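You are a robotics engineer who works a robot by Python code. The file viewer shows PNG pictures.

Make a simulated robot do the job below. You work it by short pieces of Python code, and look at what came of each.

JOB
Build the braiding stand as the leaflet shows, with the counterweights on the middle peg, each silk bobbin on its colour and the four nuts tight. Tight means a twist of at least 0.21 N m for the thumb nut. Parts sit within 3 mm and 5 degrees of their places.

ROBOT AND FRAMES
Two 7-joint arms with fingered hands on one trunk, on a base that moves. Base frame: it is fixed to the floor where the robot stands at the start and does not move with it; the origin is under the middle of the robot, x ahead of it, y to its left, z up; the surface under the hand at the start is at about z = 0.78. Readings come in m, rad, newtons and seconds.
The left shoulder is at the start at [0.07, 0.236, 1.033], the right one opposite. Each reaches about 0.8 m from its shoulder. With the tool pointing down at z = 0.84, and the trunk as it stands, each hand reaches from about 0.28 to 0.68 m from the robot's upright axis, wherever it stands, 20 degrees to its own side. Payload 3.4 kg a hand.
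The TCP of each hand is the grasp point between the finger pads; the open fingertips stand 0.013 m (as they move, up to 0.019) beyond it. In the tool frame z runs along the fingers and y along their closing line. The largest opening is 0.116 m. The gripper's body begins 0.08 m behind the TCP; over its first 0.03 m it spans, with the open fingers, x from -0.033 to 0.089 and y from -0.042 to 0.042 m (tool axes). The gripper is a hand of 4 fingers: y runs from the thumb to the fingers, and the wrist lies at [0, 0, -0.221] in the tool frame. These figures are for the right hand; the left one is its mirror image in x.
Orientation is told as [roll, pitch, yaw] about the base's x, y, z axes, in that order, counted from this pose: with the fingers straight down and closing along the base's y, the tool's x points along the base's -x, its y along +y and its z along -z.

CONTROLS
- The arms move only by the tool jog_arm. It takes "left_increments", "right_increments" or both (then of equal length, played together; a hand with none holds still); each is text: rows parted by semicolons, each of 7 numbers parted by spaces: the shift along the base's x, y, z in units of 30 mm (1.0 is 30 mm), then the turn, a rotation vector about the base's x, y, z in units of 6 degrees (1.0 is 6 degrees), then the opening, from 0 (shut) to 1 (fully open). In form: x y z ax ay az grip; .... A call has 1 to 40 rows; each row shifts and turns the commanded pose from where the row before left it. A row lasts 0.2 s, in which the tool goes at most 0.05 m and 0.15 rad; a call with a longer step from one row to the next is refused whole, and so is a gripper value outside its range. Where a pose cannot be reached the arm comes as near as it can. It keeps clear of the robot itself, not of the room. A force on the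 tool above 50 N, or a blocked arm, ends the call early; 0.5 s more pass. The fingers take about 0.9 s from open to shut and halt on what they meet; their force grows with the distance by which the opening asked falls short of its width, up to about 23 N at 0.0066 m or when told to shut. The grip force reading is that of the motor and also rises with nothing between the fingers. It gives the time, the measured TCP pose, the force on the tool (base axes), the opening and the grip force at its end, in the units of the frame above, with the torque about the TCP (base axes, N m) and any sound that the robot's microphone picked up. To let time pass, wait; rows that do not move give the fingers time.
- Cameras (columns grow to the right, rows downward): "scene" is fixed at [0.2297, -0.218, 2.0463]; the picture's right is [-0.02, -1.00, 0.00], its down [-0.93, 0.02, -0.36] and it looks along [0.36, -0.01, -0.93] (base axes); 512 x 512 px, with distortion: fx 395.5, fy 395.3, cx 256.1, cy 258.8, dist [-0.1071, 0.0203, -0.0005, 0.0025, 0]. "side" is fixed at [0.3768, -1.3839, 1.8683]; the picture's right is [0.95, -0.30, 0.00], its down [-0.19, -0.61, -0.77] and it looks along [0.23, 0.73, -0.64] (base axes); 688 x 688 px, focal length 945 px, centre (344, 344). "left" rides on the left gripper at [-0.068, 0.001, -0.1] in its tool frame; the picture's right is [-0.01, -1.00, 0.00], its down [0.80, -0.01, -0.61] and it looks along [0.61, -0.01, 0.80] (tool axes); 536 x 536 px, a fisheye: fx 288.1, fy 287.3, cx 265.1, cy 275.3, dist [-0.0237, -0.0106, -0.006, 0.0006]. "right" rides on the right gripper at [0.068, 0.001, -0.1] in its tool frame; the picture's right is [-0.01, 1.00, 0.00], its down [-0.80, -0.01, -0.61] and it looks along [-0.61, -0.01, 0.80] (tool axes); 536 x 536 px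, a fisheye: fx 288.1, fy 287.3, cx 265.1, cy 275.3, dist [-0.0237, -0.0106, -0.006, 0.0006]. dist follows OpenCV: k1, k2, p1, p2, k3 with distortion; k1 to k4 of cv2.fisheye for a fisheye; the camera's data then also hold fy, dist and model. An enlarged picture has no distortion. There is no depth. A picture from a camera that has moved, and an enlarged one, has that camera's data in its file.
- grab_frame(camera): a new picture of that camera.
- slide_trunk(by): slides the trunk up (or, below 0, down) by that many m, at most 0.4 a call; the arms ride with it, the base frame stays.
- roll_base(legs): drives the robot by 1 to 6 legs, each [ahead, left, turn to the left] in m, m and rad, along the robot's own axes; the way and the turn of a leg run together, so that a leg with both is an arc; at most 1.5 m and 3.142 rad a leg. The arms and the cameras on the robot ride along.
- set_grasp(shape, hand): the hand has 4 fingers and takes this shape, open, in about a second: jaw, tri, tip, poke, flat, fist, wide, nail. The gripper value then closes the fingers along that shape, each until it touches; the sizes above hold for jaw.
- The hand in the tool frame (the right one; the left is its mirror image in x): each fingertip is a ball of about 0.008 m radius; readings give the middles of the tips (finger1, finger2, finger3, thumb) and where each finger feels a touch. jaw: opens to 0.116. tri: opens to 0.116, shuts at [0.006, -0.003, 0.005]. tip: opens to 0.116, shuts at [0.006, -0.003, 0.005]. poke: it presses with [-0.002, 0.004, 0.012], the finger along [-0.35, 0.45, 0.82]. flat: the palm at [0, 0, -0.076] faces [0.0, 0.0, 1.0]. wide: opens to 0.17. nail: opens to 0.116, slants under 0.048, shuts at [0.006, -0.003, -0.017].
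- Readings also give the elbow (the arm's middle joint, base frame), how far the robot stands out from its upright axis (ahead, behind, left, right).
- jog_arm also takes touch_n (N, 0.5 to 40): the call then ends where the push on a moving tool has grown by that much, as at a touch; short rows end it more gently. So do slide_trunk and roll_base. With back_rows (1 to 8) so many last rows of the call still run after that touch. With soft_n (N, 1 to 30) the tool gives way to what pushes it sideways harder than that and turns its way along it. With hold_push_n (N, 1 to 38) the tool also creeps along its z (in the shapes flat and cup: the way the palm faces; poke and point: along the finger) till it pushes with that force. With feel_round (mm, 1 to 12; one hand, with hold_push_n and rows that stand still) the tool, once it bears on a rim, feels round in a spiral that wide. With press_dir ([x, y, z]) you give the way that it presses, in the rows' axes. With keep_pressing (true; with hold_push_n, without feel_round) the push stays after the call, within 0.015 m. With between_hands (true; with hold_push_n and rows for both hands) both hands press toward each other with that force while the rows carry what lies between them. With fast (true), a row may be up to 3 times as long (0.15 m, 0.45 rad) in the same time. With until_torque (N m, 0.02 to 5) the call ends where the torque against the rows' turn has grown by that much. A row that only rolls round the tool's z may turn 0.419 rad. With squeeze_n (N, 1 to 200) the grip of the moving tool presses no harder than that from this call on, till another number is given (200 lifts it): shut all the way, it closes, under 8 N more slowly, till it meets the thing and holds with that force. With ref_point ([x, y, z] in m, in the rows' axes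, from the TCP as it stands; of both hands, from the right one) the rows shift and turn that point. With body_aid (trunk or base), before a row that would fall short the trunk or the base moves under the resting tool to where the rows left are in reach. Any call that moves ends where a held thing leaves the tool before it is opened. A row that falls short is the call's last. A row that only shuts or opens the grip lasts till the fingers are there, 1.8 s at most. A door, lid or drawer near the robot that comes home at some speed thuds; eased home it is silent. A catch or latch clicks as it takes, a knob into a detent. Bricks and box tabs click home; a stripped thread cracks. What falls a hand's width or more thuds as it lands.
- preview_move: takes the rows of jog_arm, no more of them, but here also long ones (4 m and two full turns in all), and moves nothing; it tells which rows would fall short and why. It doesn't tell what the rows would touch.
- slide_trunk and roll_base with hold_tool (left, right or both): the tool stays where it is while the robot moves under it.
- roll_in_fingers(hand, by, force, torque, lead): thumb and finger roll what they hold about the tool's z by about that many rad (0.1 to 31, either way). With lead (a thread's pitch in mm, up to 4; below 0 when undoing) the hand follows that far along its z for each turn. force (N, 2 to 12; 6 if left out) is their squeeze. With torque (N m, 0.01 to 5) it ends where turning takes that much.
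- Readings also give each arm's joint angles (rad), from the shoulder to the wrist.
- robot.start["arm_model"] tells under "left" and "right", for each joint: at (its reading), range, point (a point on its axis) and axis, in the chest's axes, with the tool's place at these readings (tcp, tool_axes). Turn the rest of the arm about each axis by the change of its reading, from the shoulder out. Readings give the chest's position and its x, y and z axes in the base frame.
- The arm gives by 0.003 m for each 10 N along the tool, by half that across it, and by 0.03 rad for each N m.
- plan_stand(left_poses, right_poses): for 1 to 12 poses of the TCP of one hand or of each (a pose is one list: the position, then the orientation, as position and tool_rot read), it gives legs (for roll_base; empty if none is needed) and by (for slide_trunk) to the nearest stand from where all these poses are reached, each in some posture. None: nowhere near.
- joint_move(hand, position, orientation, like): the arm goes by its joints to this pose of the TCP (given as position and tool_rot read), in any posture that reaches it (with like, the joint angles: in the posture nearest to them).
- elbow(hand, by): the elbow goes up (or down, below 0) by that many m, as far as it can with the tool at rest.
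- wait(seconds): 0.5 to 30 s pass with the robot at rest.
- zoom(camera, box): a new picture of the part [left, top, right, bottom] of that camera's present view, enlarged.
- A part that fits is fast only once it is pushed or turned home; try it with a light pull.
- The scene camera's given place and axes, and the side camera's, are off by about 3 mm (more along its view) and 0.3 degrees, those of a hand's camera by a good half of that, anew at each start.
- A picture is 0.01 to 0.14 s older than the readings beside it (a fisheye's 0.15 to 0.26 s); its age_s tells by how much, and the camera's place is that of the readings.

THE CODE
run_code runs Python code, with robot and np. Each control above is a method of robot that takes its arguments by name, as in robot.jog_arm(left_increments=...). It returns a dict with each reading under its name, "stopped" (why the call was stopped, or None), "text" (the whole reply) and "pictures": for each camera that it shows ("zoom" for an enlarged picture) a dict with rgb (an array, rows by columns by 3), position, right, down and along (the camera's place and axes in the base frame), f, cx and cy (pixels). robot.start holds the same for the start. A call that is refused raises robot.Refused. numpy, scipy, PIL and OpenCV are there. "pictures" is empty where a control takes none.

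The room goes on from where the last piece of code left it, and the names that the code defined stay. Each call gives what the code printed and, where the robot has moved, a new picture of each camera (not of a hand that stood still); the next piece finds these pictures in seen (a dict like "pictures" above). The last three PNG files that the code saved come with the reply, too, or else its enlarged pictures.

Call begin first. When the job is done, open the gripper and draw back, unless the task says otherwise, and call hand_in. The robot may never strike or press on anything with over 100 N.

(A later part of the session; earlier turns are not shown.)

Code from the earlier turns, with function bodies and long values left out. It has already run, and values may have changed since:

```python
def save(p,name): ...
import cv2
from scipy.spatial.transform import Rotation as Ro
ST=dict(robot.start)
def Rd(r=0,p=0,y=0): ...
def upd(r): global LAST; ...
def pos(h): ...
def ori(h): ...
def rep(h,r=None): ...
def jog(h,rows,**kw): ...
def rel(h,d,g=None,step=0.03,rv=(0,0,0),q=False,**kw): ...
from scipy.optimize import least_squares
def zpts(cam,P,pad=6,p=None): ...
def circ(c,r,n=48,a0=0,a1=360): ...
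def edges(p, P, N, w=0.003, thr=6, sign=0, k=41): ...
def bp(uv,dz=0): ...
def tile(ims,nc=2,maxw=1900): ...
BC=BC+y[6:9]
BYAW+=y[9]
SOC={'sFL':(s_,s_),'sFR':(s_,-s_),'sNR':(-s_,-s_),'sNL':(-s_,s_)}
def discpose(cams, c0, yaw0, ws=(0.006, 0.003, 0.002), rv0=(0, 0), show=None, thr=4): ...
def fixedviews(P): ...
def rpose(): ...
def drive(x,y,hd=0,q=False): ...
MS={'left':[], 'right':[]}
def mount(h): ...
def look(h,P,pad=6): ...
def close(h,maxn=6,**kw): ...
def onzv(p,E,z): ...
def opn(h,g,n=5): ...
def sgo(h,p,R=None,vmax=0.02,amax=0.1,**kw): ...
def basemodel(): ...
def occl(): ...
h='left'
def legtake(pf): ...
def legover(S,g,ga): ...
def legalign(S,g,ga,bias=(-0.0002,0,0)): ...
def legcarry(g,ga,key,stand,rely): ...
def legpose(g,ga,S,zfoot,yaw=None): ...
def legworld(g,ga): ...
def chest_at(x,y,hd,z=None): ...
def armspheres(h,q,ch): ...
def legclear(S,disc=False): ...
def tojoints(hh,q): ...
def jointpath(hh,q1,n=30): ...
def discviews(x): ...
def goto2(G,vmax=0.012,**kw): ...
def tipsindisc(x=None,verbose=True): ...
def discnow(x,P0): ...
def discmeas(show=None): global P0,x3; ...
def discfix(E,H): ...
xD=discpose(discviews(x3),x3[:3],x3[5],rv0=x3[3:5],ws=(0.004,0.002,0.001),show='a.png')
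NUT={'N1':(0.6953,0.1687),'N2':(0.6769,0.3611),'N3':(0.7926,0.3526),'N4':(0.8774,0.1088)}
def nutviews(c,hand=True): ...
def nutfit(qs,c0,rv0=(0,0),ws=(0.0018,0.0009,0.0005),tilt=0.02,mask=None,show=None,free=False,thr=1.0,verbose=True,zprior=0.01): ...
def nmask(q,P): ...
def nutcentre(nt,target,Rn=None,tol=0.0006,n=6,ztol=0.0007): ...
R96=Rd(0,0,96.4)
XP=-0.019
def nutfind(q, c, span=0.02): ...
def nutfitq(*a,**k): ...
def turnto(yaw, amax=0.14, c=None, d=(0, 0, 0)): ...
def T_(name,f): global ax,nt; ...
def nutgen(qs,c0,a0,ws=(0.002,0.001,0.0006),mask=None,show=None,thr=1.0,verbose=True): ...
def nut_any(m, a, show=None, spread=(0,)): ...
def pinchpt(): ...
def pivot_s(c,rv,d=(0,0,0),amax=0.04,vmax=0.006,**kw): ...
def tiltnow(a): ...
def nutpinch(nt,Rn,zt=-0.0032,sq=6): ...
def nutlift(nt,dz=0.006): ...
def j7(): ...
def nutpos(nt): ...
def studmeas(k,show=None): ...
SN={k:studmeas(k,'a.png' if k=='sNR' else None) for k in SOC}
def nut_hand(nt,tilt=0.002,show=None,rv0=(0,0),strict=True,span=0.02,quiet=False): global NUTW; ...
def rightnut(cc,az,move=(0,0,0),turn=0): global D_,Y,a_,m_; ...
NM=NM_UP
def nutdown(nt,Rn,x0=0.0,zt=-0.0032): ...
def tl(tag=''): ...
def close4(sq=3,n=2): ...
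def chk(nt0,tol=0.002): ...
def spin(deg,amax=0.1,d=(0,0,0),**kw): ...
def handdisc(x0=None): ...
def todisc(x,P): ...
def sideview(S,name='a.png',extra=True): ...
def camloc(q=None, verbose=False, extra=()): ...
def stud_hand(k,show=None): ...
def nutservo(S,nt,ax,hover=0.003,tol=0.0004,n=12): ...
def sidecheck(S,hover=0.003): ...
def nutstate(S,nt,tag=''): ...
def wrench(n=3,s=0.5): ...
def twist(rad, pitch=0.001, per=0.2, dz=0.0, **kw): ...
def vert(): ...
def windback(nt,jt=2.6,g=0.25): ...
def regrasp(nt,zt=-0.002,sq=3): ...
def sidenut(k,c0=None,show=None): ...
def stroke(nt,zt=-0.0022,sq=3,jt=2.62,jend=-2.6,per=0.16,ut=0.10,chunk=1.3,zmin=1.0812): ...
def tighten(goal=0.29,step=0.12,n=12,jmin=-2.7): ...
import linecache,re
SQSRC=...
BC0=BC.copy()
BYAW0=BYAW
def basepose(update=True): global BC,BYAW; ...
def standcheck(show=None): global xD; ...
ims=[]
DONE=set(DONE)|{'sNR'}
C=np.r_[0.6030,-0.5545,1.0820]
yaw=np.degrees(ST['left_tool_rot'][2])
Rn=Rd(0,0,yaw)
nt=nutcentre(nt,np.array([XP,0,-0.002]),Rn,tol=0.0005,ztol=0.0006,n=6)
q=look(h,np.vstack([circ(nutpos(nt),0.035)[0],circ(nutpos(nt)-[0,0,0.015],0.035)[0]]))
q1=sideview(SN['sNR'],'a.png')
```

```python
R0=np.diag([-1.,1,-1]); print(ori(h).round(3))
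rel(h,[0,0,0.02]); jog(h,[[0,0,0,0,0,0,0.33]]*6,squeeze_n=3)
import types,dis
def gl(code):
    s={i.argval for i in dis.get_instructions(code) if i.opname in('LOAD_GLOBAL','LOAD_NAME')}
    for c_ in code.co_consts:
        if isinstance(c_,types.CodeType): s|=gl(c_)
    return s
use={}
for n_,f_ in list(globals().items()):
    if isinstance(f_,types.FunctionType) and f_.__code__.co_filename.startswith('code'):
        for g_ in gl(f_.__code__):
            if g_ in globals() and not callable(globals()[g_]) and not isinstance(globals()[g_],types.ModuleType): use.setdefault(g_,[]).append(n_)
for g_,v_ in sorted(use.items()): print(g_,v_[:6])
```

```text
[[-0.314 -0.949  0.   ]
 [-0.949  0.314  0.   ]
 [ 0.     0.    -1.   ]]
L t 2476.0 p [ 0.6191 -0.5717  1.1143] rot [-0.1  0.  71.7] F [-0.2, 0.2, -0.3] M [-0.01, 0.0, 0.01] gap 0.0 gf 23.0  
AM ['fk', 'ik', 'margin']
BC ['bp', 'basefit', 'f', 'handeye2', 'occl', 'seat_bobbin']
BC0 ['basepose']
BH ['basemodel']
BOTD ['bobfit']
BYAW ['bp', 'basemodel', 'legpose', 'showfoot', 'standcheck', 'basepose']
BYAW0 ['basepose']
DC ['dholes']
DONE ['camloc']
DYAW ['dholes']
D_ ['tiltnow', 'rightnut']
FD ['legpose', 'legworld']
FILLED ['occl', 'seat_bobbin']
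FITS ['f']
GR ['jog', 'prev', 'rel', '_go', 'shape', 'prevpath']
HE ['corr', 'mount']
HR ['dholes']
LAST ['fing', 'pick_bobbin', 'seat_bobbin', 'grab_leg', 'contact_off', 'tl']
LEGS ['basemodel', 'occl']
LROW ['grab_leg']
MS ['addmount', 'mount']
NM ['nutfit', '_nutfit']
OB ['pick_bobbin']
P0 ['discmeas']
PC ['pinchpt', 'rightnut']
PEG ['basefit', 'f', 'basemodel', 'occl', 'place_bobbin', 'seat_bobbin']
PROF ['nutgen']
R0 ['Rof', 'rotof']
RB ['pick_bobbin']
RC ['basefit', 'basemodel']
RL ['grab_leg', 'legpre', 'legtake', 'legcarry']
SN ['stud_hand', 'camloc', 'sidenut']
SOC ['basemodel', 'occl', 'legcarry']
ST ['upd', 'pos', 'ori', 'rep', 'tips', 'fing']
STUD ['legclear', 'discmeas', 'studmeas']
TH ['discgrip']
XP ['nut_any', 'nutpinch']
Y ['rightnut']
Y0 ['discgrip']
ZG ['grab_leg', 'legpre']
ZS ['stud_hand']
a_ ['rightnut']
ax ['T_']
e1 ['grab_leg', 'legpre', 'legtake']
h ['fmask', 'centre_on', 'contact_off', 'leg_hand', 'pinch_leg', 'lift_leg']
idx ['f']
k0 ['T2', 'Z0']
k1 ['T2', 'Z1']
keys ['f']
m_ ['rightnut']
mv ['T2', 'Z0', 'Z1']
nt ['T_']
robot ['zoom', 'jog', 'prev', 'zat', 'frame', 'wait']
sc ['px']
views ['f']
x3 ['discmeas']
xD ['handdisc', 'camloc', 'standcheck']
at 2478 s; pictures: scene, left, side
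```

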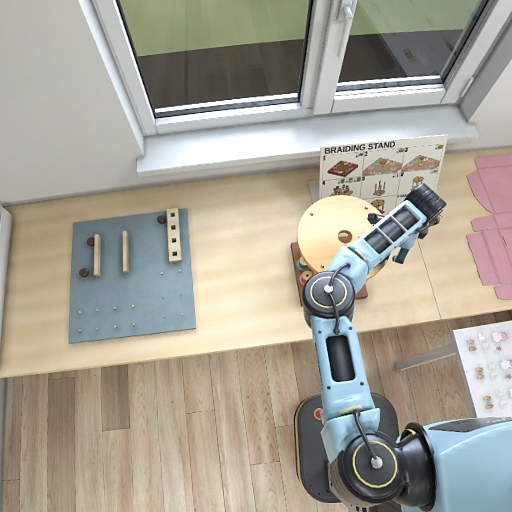

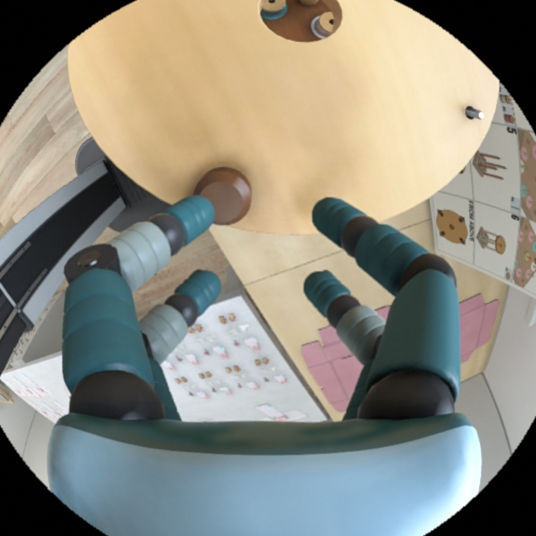

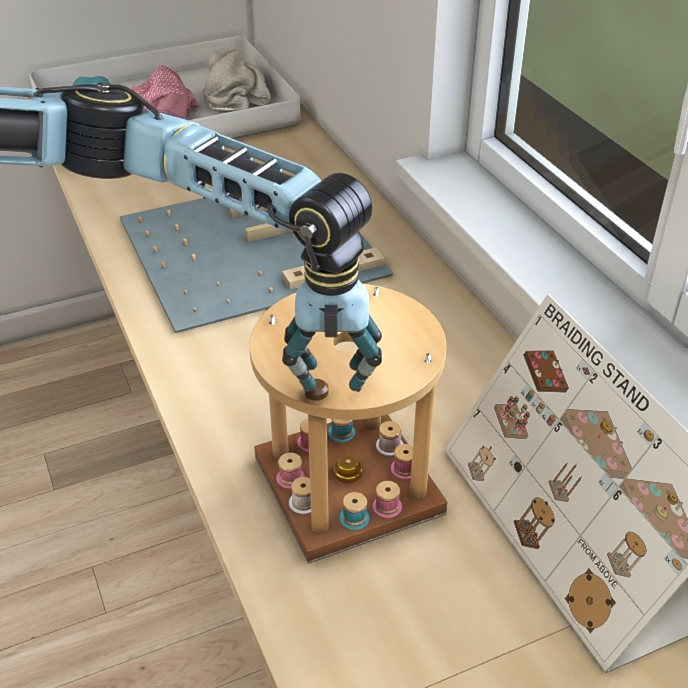

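```python
MS[h]=[v_ for v_ in MS[h] if abs(v_[0]+0.068)<0.006 and abs(v_[1])<0.007]; print(len(MS[h]),mount(h)[0])
CN=np.r_[0.6030,-0.5545,1.0820]
Rn=Rd(0,0,np.degrees(ST['left_tool_rot'][2]))
sgo(h,CN-Rn@np.array([XP,0,0.018]),Rn,vmax=0.008)
nt=ori(h).T@(CN-pos(h)); nt,ax=nut_hand(nt); print(nutpos(nt)); assert np.linalg.norm(nutpos(nt)-CN)<0.004
nt=nutcentre(nt,np.array([XP,0,0.008]),Rn,ztol=0.003,tol=0.001,n=3)
nt=nutcentre(nt,np.array([XP,0,-0.002]),Rn,tol=0.0005,ztol=0.0006,n=6)
print(pos(h),wrench(2)); assert np.linalg.norm(nt-[XP,0,-0.002])<0.0018
for s_ in (3,6,10,15,200):
    close(h,squeeze_n=s_); F,M=wrench(2); print(s_,F.round(2),M.round(3),pos(h))
    if np.linalg.norm(F[:2])>3: break
def twoview():
    q=look(h,np.vstack([circ(nutpos(nt),0.035)[0],circ(nutpos(nt)-[0,0,0.015],0.035)[0]])); c=nutpos(nt); q1=zpts('side',np.vstack([circ(c+[0,0,0.015],0.035)[0],circ(c-[0,0,0.016],0.035)[0]]),pad=1)
    save(tile([cv2.resize(q['rgb'],(700,700)),cv2.resize(q1['rgb'],(700,700))]),'a.png')
twoview()
```

```text
654 [-0.0664 -0.0003 -0.0985]
L t 2479.9 p [ 0.5961 -0.5726  1.0995] rot [-0.1  0.  71.7] F [0.2, -0.7, 0.3] M [-0.03, -0.01, -0.01] gap 0.0386 gf 0.0  
   nut in hand [-19.29   0.22  17.37] lean [-0.  0.] 127 / 135 mad 0.24
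[ 0.602  -0.5542  1.0821]
   nut in hand [-19.55  -0.37  16.92] lean [-0.  0.] 126 / 137 mad 0.23
   nut in hand [-19.6    0.58   8.45] lean [0.1 0. ] 122 / 135 mad 0.25
   nut in hand [-19.58   0.67   8.74] lean [0.1 0. ] 125 / 134 mad 0.22
   nut in hand [-18.86  -0.53  -2.26] lean [-0.1  0.1] 123 / 135 mad 0.27
   nut in hand [-18.69   0.62  -1.78] lean [0. 0.] 122 / 131 mad 0.23
   nut in hand [-18.62   0.63  -1.82] lean [0. 0.] 122 / 133 mad 0.18
   nut in hand [-17.98  -0.35  -2.57] lean [ 0.1 -0. ] 126 / 136 mad 0.24
   nut in hand [-18.99   0.28  -1.86] lean [-0.1  0. ] 125 / 134 mad 0.26
[ 0.5966 -0.5733  1.0804] (array([ 0.07 , -0.365, -0.065]), array([ 0.02 , -0.005,  0.03 ]))
   tips [[-0.0192, 0.0205, 0.0046], [0.0188, 0.0068, 0.0038], [0.0187, -0.0071, 0.0044], [-0.0182, -0.0207, 0.0057]] touch [[-0.0188, 0.0148, 0.0049], None, None, [-0.019, -0.0142, 0.005]] gap 0.0156 gf 2.8
3 [ 0.06 -0.01  0.2 ] [ 0.015 -0.025 -0.005] [ 0.5966 -0.5733  1.0802]
   tips [[-0.0192, 0.0205, 0.0046], [0.0193, 0.0064, 0.0046], [0.0195, -0.0061, 0.0035], [-0.0182, -0.0207, 0.0057]] touch [[-0.0181, 0.0146, 0.0052], None, None, [-0.0187, -0.0142, 0.0063]] gap 0.0161 gf 5.3
6 [ 0.04 -0.06  0.2 ] [-0.01  0.03 -0.01] [ 0.5967 -0.5733  1.0801]
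   tips [[-0.0186, 0.0211, 0.0029], [0.0193, 0.0064, 0.0046], [0.0194, -0.0042, 0.004], [-0.0178, -0.0192, 0.0033]] touch [[-0.018, 0.0159, 0.0041], None, None, [-0.0185, -0.0137, 0.0053]] gap 0.0164 gf 10.2
10 [ 0.32 -0.18  0.15] [-0.025  0.02  -0.025] [ 0.5967 -0.5733  1.0799]
   tips [[-0.0187, 0.0203, 0.0036], [0.0198, 0.0052, 0.0033], [0.0194, -0.0046, 0.0028], [-0.019, -0.0189, 0.004]] touch [[-0.0183, 0.0143, 0.0033], None, None, [-0.0189, -0.0138, 0.0044]] gap 0.0164 gf 14.9
15 [ 0.   -0.47  0.22] [-0.045  0.02  -0.075] [ 0.5966 -0.5734  1.0799]
   tips [[-0.0187, 0.0203, 0.0036], [0.0198, 0.0052, 0.0033], [0.0194, -0.0046, 0.0028], [-0.0182, -0.0189, 0.0044]] touch [[-0.018, 0.0153, 0.0043], None, None, [-0.0186, -0.0142, 0.0043]] gap 0.0167 gf 22.7
200 [ 0.26 -0.32 -0.08] [-0.035  0.01  -0.065] [ 0.5967 -0.5734  1.0797]
at 2507 s; pictures: scene, left, side, a.png
```

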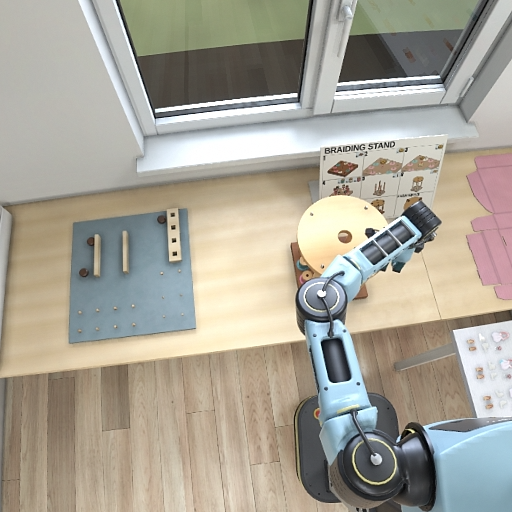

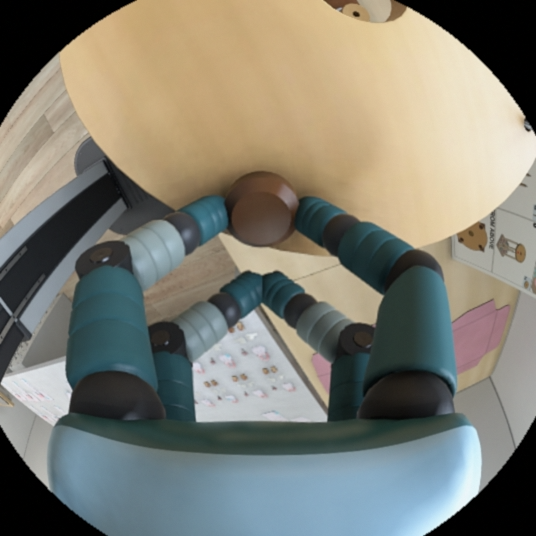

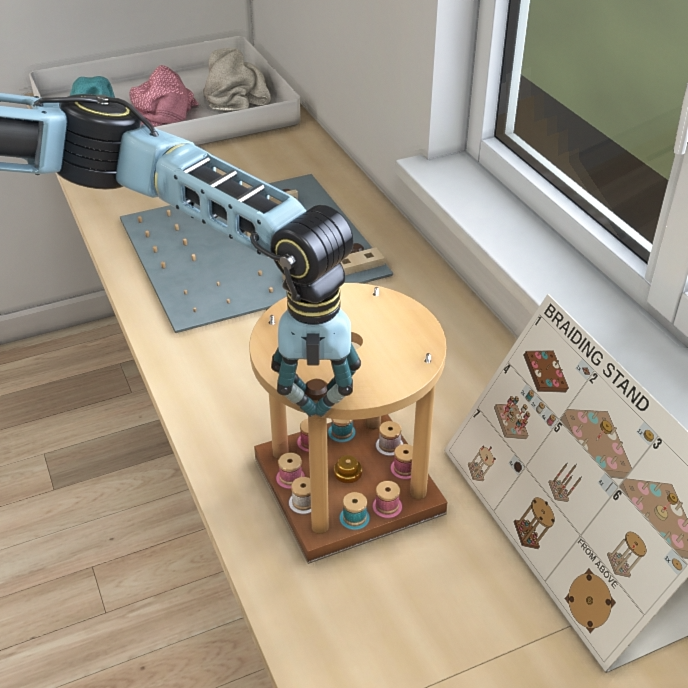

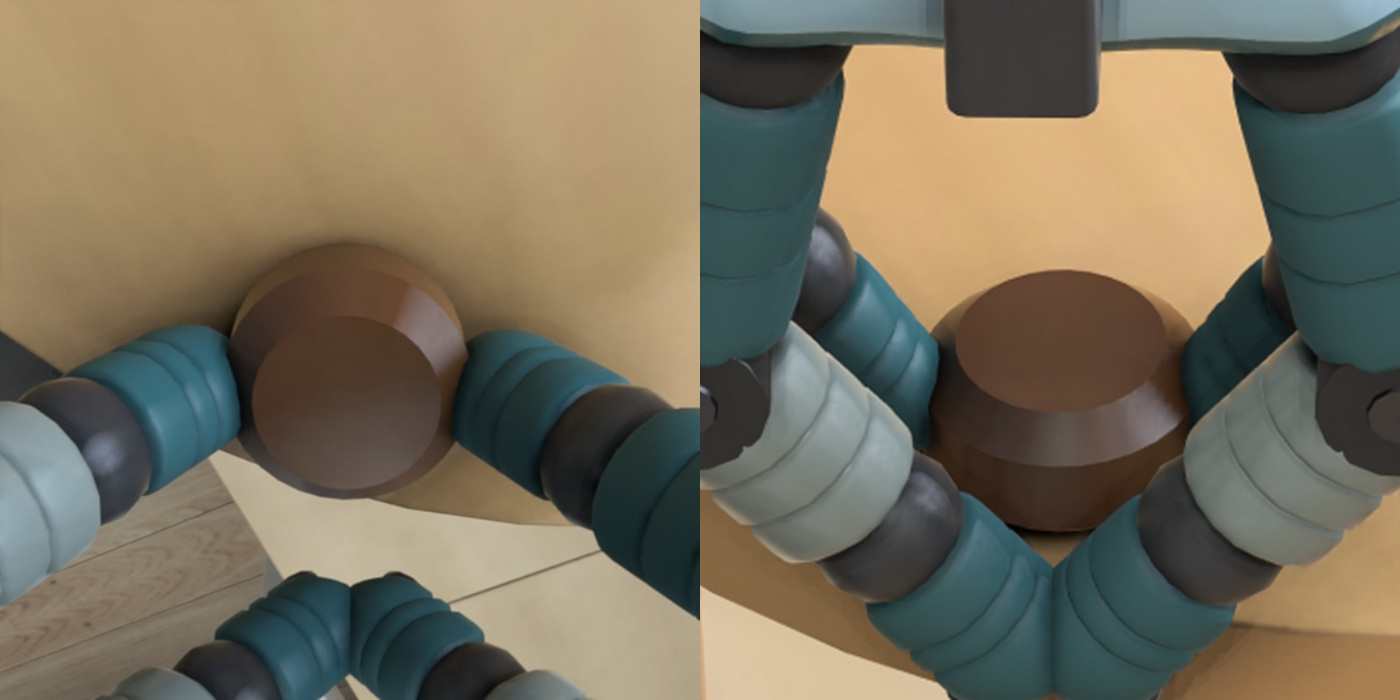

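```python
def nutM(n=3):
    F,M=wrench(n); c=pos(h)+ori(h)@np.array([XP,0,0.004]); return F,M+np.cross(pos(h)-c,F)
def tighten2(goal=0.29,step=3.0,n=12,zhold=None):
    log=[]; F=np.zeros(3)
    for i in range(n):
        c=pos(h)+ori(h)@np.array([XP,0,0.004]); d=np.zeros(3)
        if np.linalg.norm(F[:2])>1.5: d[:2]=F[:2]/np.linalg.norm(F[:2])*0.0004
        if F[2]<-1.0: d[2]=-0.0003
        if F[2]>3: d[2]=0.0003
        r=pivot_s(c,[0,0,-step],d=d,amax=0.02); F,M=nutM(3); log.append(M[2]); tp=np.array(ST['left_fingertips'])[[0,3]]
        print('   j7',j7(),'F',F.round(2),'M',M.round(3),'c',(pos(h)+ori(h)@np.array([XP,0,0])).round(4),'tips',(tp*1e3).round(1).tolist(),r['stopped'] or '', [l for l in r['text'].split('\n') if 'sound' in l.lower() or 'heard' in l.lower()])
        if M[2]>goal or r['stopped'] or np.linalg.norm(F)>5: break
    return log
log=tighten2(n=8)
nt,ax=nut_hand(nt,strict=False); twoview()
```

```text
j7 0.606 F [0.11 0.26 0.07] M [-0.009  0.041  0.077] c [ 0.6014 -0.5546  1.0783] tips [[-18.7, 20.3, 3.6], [-18.9, -19.1, 3.8]]  []
   j7 0.557 F [-0.8   0.45  0.02] M [-0.009  0.06   0.083] c [ 0.6025 -0.5548  1.0798] tips [[-18.7, 20.3, 3.6], [-17.7, -19.3, 4.4]]  []
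   j7 0.515 F [0.25 0.38 0.03] M [0.001 0.018 0.191] c [ 0.602  -0.555   1.0798] tips [[-18.7, 20.3, 3.6], [-18.6, -18.6, 4.1]]  []
   j7 0.466 F [-0.78  0.15  1.53] M [-0.016 -0.025  0.266] c [ 0.6017 -0.5553  1.0801] tips [[-18.7, 20.3, 3.6], [-18.6, -18.6, 4.1]]  []
   j7 0.415 F [ 0.66 -2.08 -0.07] M [ 0.006 -0.001  0.275] c [ 0.6007 -0.5552  1.0811] tips [[-18.7, 20.3, 3.6], [-18.6, -18.6, 4.1]]  []
   j7 0.367 F [-1.21  0.47  1.33] M [-0.026 -0.003  0.299] c [ 0.6013 -0.5555  1.081 ] tips [[-18.7, 20.3, 3.6], [-17.7, -19.0, 4.7]]  []
   nut in hand [-18.99   0.39  -2.71] lean [ 0.  -0.1] 112 / 124 mad 0.27
at 2523 s; pictures: scene, left, side, a.png
```

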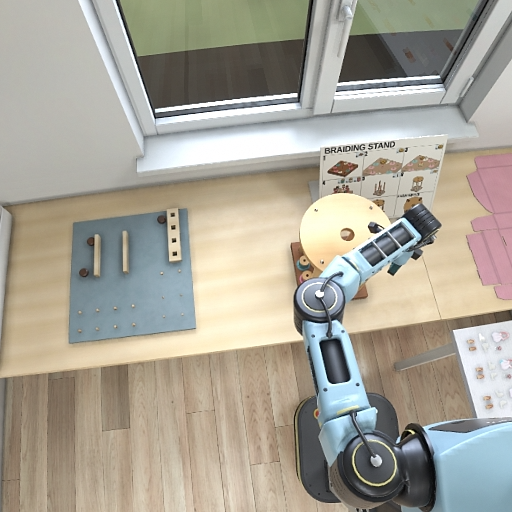

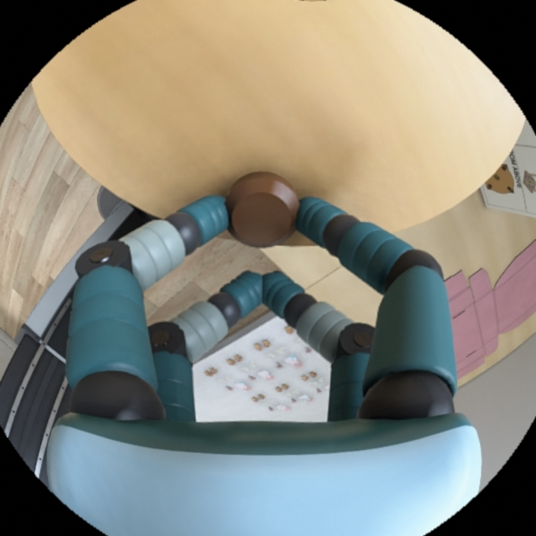

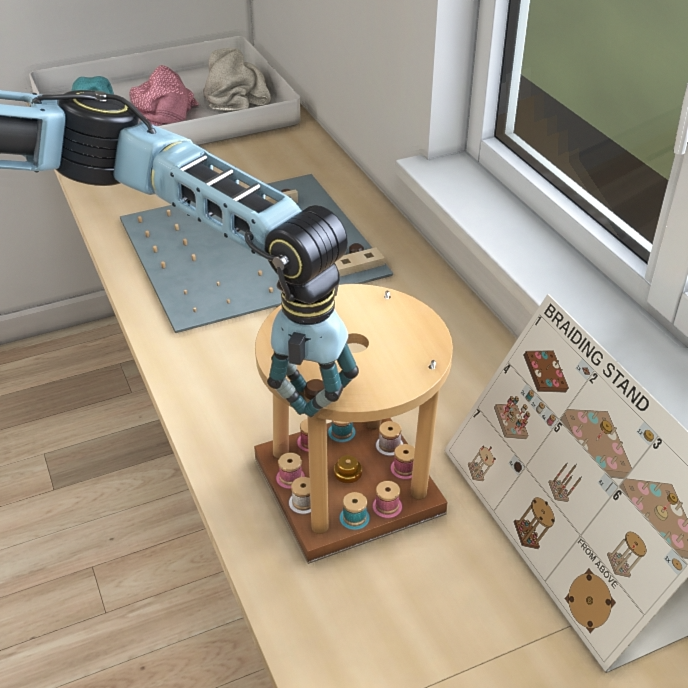

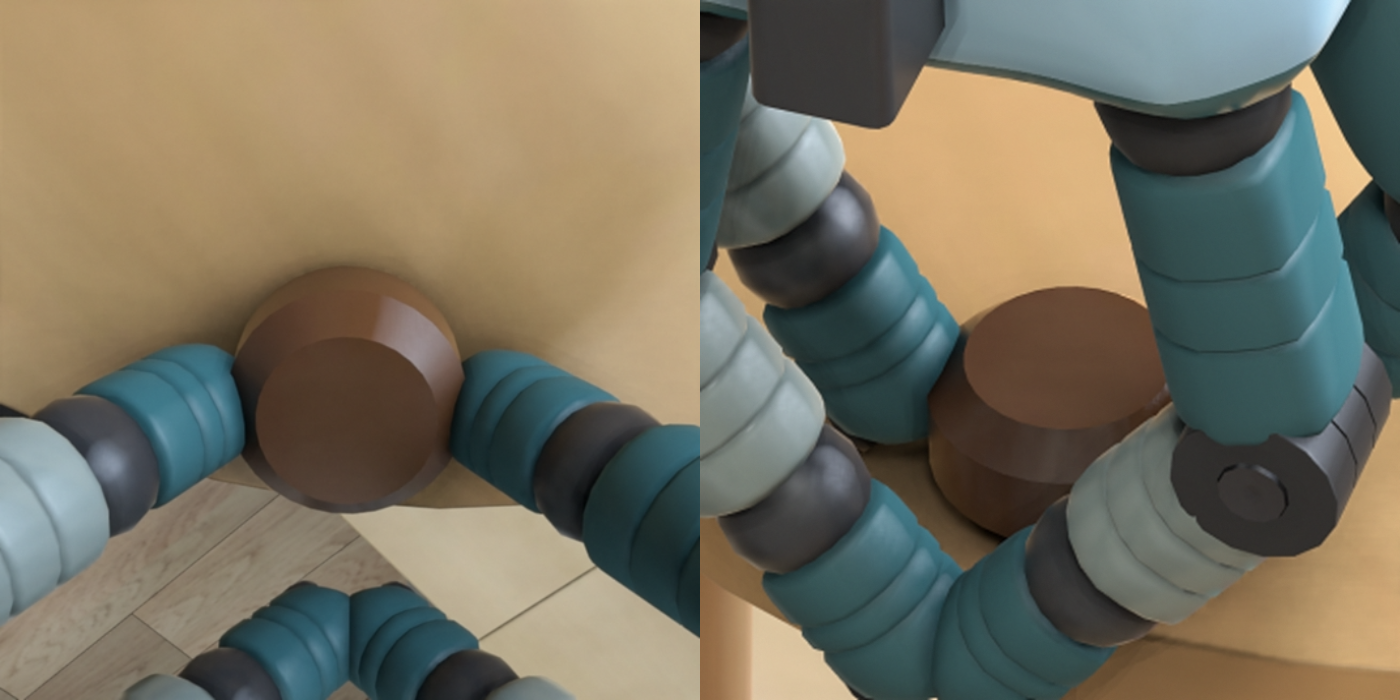

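```python
def discnow(x0=None,show=None):
    x0=xD if x0 is None else x0
    x=discpose(discviews(x0),x0[:3],x0[5],ws=(0.012,0.006,0.003,0.002),show=show); print('   disc off base centre',((x[:2]-BC[:2])*1e3).round(2),'yaw off',np.degrees(x[5]-BYAW).round(2),'height',((x[2]-1.0658)*1e3).round(2)); return x
xg=xD.copy(); xg[:2]=CN[:2]+Ro.from_rotvec([0,0,np.radians(-4.5)]).apply(xD[:3]-CN)[:2]; xg[5]-=np.radians(4.5)
xg=discnow(xg,'a.png'); basepose(update=False)
for i in range(6):
    c=pos(h)+ori(h)@np.array([XP,0,0.004]); r=pivot_s(c,[0,0,2.0],amax=0.02); F,M=nutM(3); print(j7(),F.round(2),M.round(3)); xg=discnow(xg)
    if M[2]<0.03: break
```

```text
disc c [ 0.6778 -0.4757  1.0667] tilt [ 0.19 -0.02] yaw 1.64 n 256 res 0.41
   disc off base centre [ 5.92 -7.03] yaw off -4.61 height 0.94
   base moved in all [0.79 0.43 0.  ] deg 0.03 n 306 mad 0.11
0.396 [-0.6   1.26 -0.28] [-0.024 -0.019  0.201]
disc c [ 0.6776 -0.4758  1.0667] tilt [ 0.19 -0.07] yaw 1.57 n 265 res 0.37
   disc off base centre [ 5.73 -7.12] yaw off -4.68 height 0.9
0.429 [-1.48  1.29  0.07] [-0.036  0.005  0.103]
disc c [ 0.6777 -0.4753  1.0665] tilt [0.15 0.01] yaw 1.83 n 250 res 0.37
   disc off base centre [ 5.82 -6.67] yaw off -4.43 height 0.75
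0.459 [-1.1   1.77 -0.01] [-0.033 -0.001  0.035]
disc c [ 0.6759 -0.4735  1.0664] tilt [0.14 0.08] yaw 3.31 n 257 res 0.4
   disc off base centre [ 4.02 -4.82] yaw off -2.94 height 0.64
0.483 [-1.2   1.65  0.05] [-0.024 -0.028  0.072]
disc c [ 0.6734 -0.4707  1.0661] tilt [-0.03  0.13] yaw 5.35 n 249 res 0.34
   disc off base centre [ 1.58 -2.05] yaw off -0.9 height 0.25
0.517 [-0.66  1.22 -0.11] [-0.023 -0.033  0.005]
disc c [ 0.6721 -0.4697  1.066 ] tilt [-0.01  0.14] yaw 6.39 n 251 res 0.32
   disc off base centre [ 0.31 -1.07] yaw off 0.14 height 0.2
at 2536 s; pictures: scene, left, side, a.png
```

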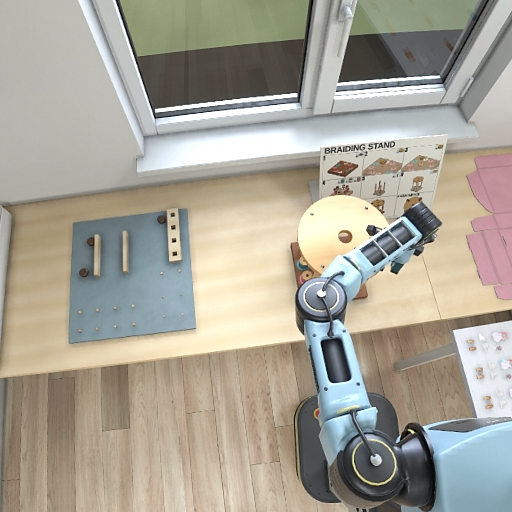

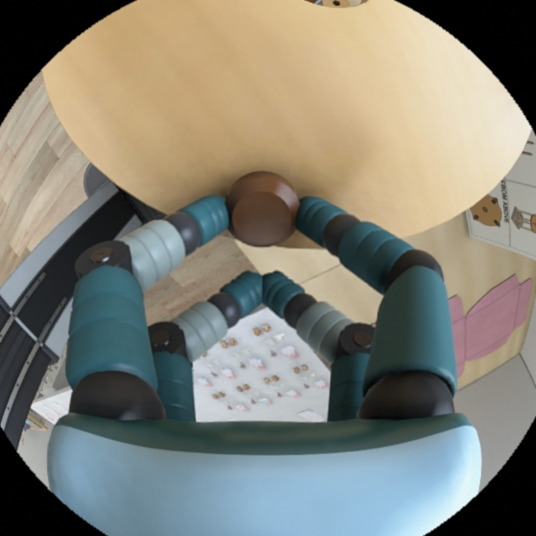

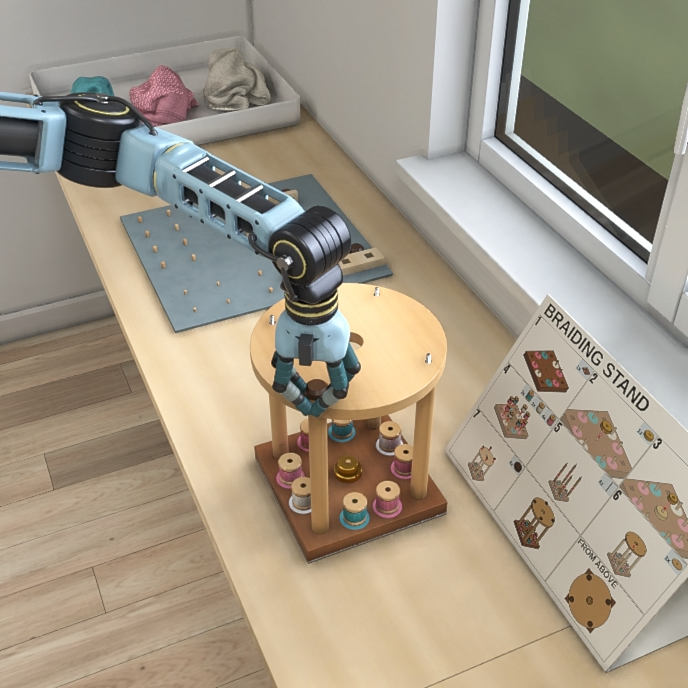

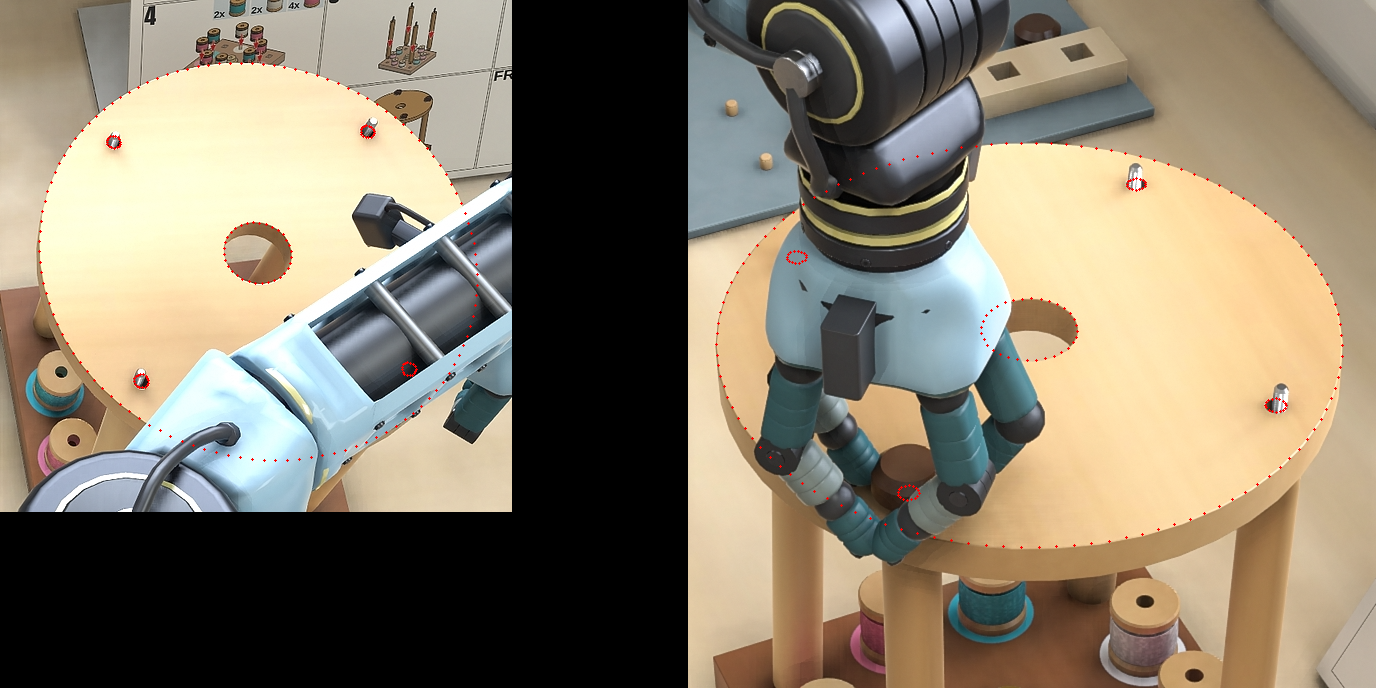

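```python
rel(h,[-0.0003,0.0006,0],q=True); print(nutM(2))
jog(h,[[0,0,0,0,0,0,0]]*3,squeeze_n=3); opn(h,0.36); tl('open'); print(wrench(1))
rel(h,[0,0,0.04],touch_n=3); xD=xg; standcheck()
for k_ in('sFL','sFR','sNL'): SN[k_]=studmeas(k_); print(k_,SN[k_],((SN[k_]-bp(SOC[k_]))[:2]*1e3).round(1))
q=sidenut('sNR',c0=CN,show='a.png')
```

```text
(array([-1.07 ,  1.105, -0.09 ]), array([-0.0428, -0.01  , -0.0875]))
open y [ 28.1  29.  -28.3 -29.7] z [5.  4.8 6.  5. ] gf 0.1 gap 0.0413 touch [0, 0, 0, 0] 
(array([-0.13, -0.33, -0.18]), array([-0.02,  0.  , -0.01]))
L t 2543.7 p [ 0.5963 -0.5711  1.1198] rot [ 0.2 -0.2 63.9] F [0.5, 1.1, 0.6] M [0.01, 0.01, 0.01] gap 0.0413 gf 0.0  
   base moved in all [0.83 0.4  0.  ] deg 0.05 n 303 mad 0.11
disc c [ 0.6719 -0.4694  1.0663] tilt [-0.31  0.1 ] yaw 6.02 n 243 res 0.4
   disc off base centre [-0.04 -0.73] yaw off -0.24 height 0.54
   leg [ 0.742  -0.3828] lean deg [ 0.01 -0.01] r 3.00 [25, 28] mad 0.29
sFL [ 0.742  -0.3828  1.077 ] [ 1.1 -0.2]
   leg [ 0.7587 -0.5382] lean deg [ 0. -0.] r 3.00 [27, 27] mad 0.25
sFR [ 0.7587 -0.5382  1.077 ] [ 0.7 -0.5]
   leg [ 0.5855 -0.3998] lean deg [ 0.   -0.01] r 3.00 [14, 24] mad 0.60
sNL [ 0.5855 -0.3998  1.077 ] [-0.3 -0.2]
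   side: across 0.49, above seat -0.15
at 2544 s; pictures: scene, left, side, a.png
```

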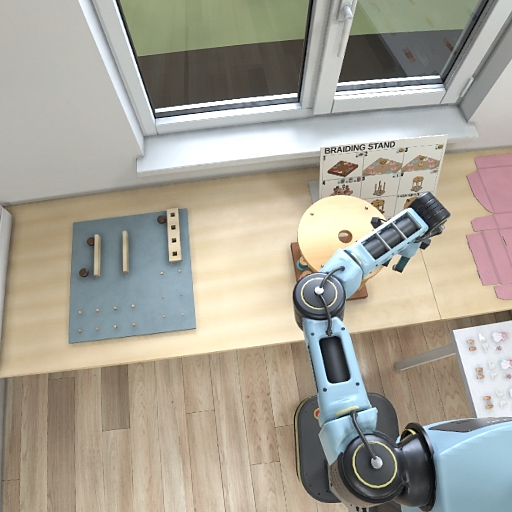

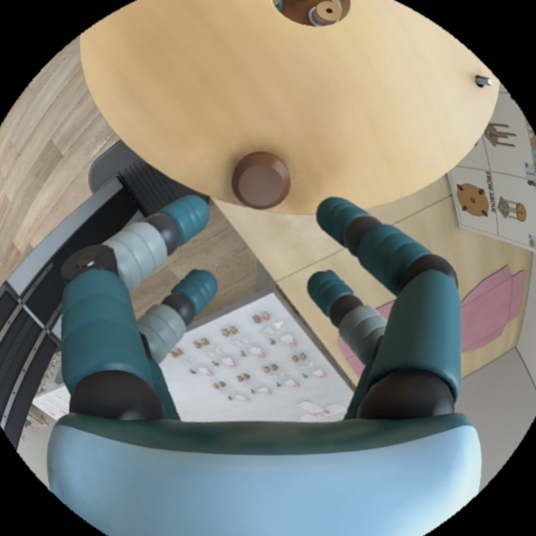

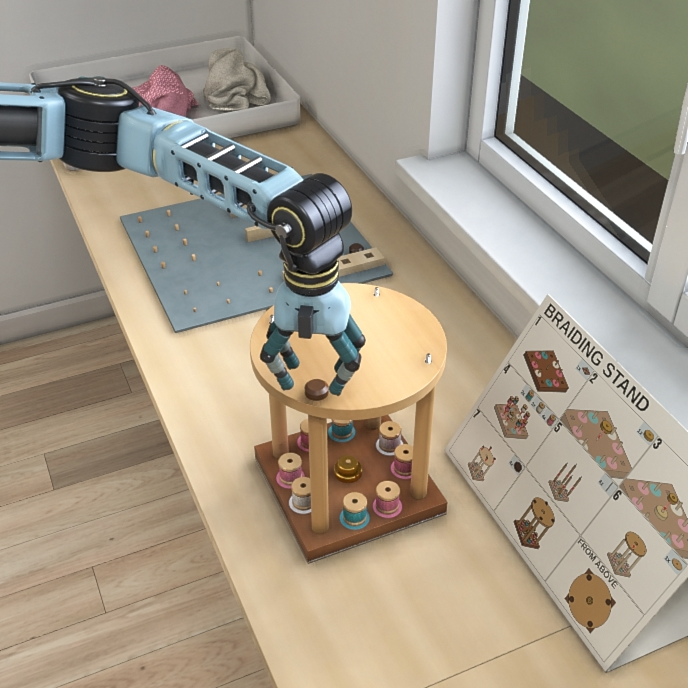

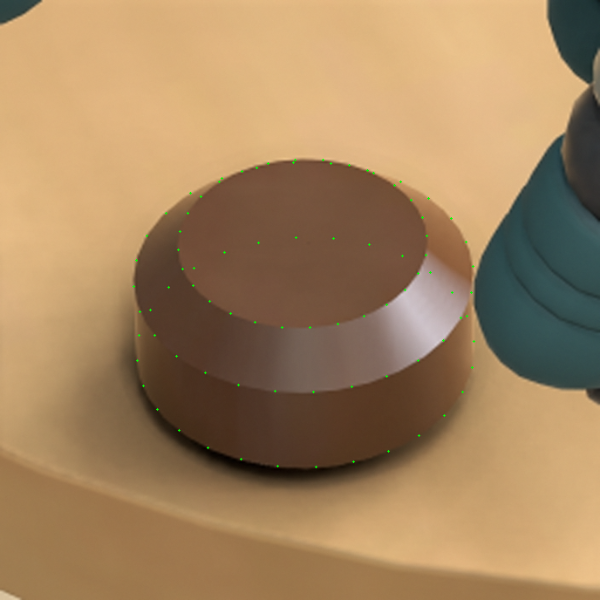

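```python
print(NUT, NM, R96.round(2))
sgo(h,pos(h)+[0.005,0.02,0.012],R96); print(j7())
hr=pos(h)[:2]-rpose()[:2]; print(hr)
drive(0.676-hr[0],0.362-hr[1]); rep(h)
standcheck()
```

```text
{'N1': (0.6953, 0.1687), 'N2': (0.6769, 0.3611), 'N3': (0.7926, 0.3526), 'N4': (0.8774, 0.1088)} [(0.011, 0.0, 't'), (0.015, -0.004, 's'), (0.015, -0.013, 'b')] [[ 0.11 -0.99  0.  ]
 [-0.99 -0.11  0.  ]
 [ 0.    0.   -1.  ]]
L t 2545.9 p [ 0.5986 -0.5527  1.1336] rot [-0.2 -0.1 96.1] F [0.5, 0.5, -0.2] M [0.01, 0.0, 0.0] gap 0.0413 gf 0.0  
1.08
[0.5266 0.0576]
robot [ 0.1579  0.2897 -0.004 ] 
L t 2551.0 p [0.6851 0.3391 1.1331] rot [-0.2 -0.2 95.5] F [-0.3, -0.1, -0.9] M [0.01, -0.03, -0.01] gap 0.0413 gf 0.1  
   base moved in all [0.86 0.4  0.  ] deg 0.05 n 342 mad 0.11
disc c [ 0.6721 -0.4698  1.0657] tilt [0.09 0.02] yaw 6.17 n 279 res 0.36
   disc off base centre [ 0.16 -1.08] yaw off -0.09 height -0.05
at 2551 s; pictures: scene, right, left, side, 4724_zoom.png, 4726_zoom.png, 4728_zoom.png
```

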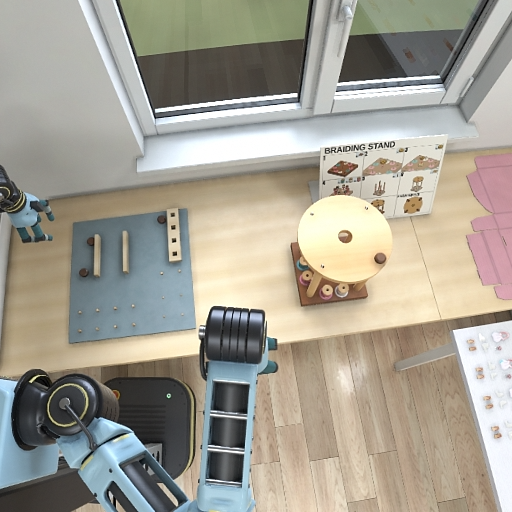

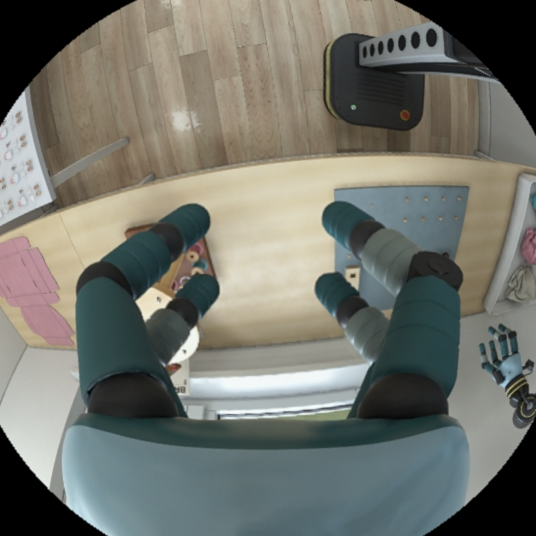

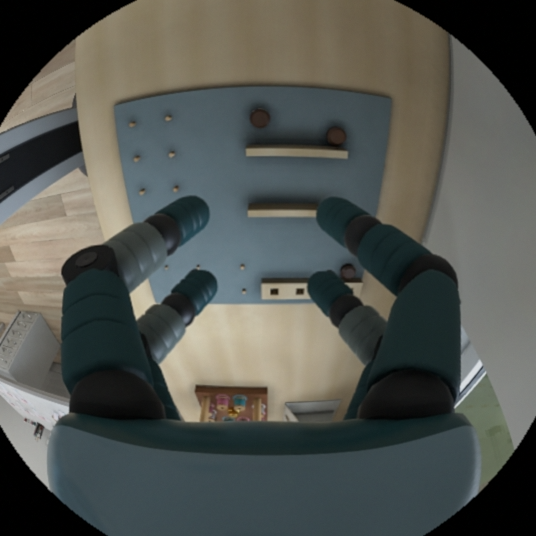

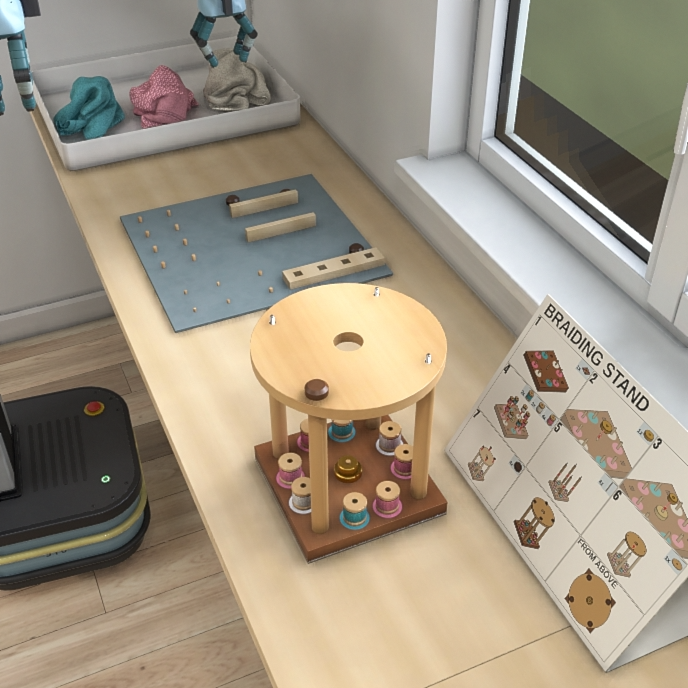

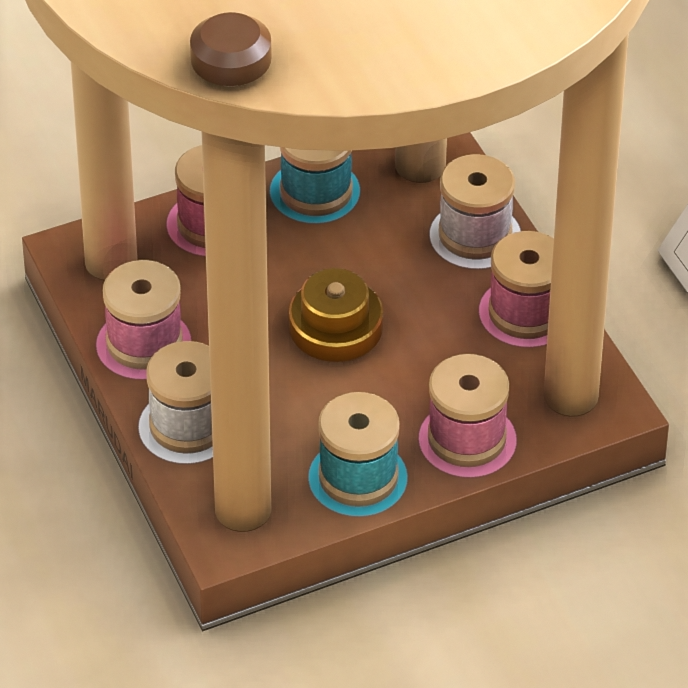

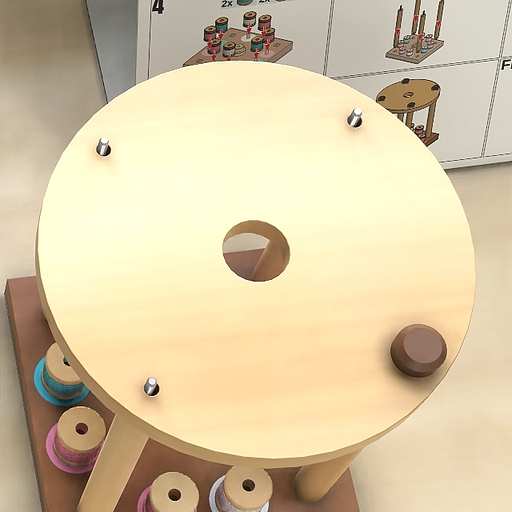

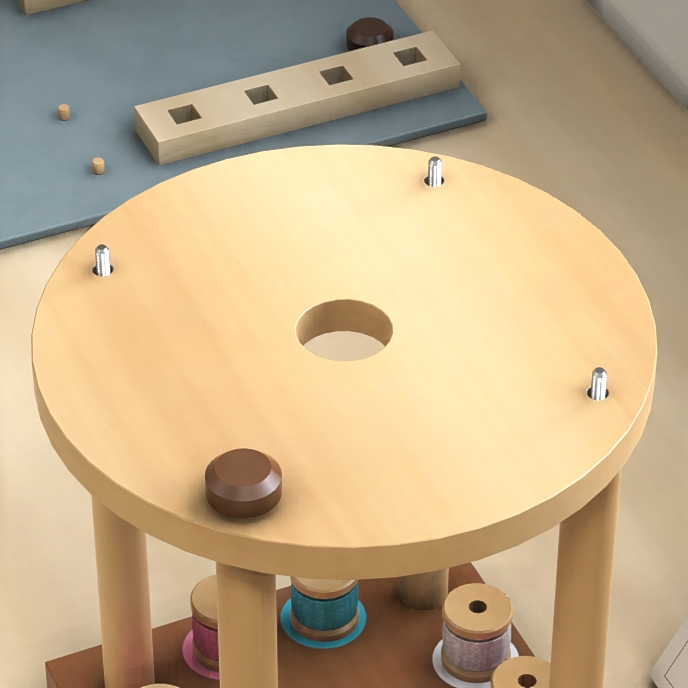

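```python
for k_ in('sFL','sFR','sNL'): SN[k_]=studmeas(k_); print(k_,SN[k_],((SN[k_]-bp(SOC[k_]))[:2]*1e3).round(1))
r=upd(robot.slide_trunk(by=-0.285,touch_n=6)); rep(h); print(ST['chest position'])
c=np.r_[NUT['N2'],0.804]; opn(h,0.27)
sgo(h,c+[0,0,0.030],R96,vmax=0.008)
nt=ori(h).T@(c-pos(h)); nt,ax=nut_hand(nt,show='a.png'); print(nutpos(nt))
```

```text
leg [ 0.742  -0.3828] lean deg [ 0.01 -0.  ] r 3.00 [25, 27] mad 0.25
sFL [ 0.742  -0.3828  1.077 ] [ 1.1 -0.2]
   leg [ 0.7587 -0.5382] lean deg [ 0. -0.] r 3.00 [27, 27] mad 0.26
sFR [ 0.7587 -0.5382  1.077 ] [ 0.7 -0.5]
   leg [ 0.5862 -0.399 ] lean deg [-0.   -0.01] r 3.00 [24, 28] mad 0.35
sNL [ 0.5862 -0.399   1.077 ] [0.3 0.7]
L t 2569.3 p [0.6835 0.3408 0.8471] rot [-0.2 -0.1 95.5] F [0.4, -0.4, 0.1] M [0.01, 0.02, 0.01] gap 0.0413 gf 0.1  
[0.1604, 0.2867, 1.1404]
L t 2572.9 p [0.6785 0.3606 0.8357] rot [-0.2 -0.2 96.5] F [-0.5, -0.4, -0.7] M [-0.01, 0.0, 0.0] gap 0.0311 gf 0.1  
   nut in hand [-4.16  0.44 30.28] lean [0.2 0.2] 138 / 139 mad 0.21
[0.6777 0.3648 0.8054]
at 2573 s; pictures: scene, right, left, side, a.png
```

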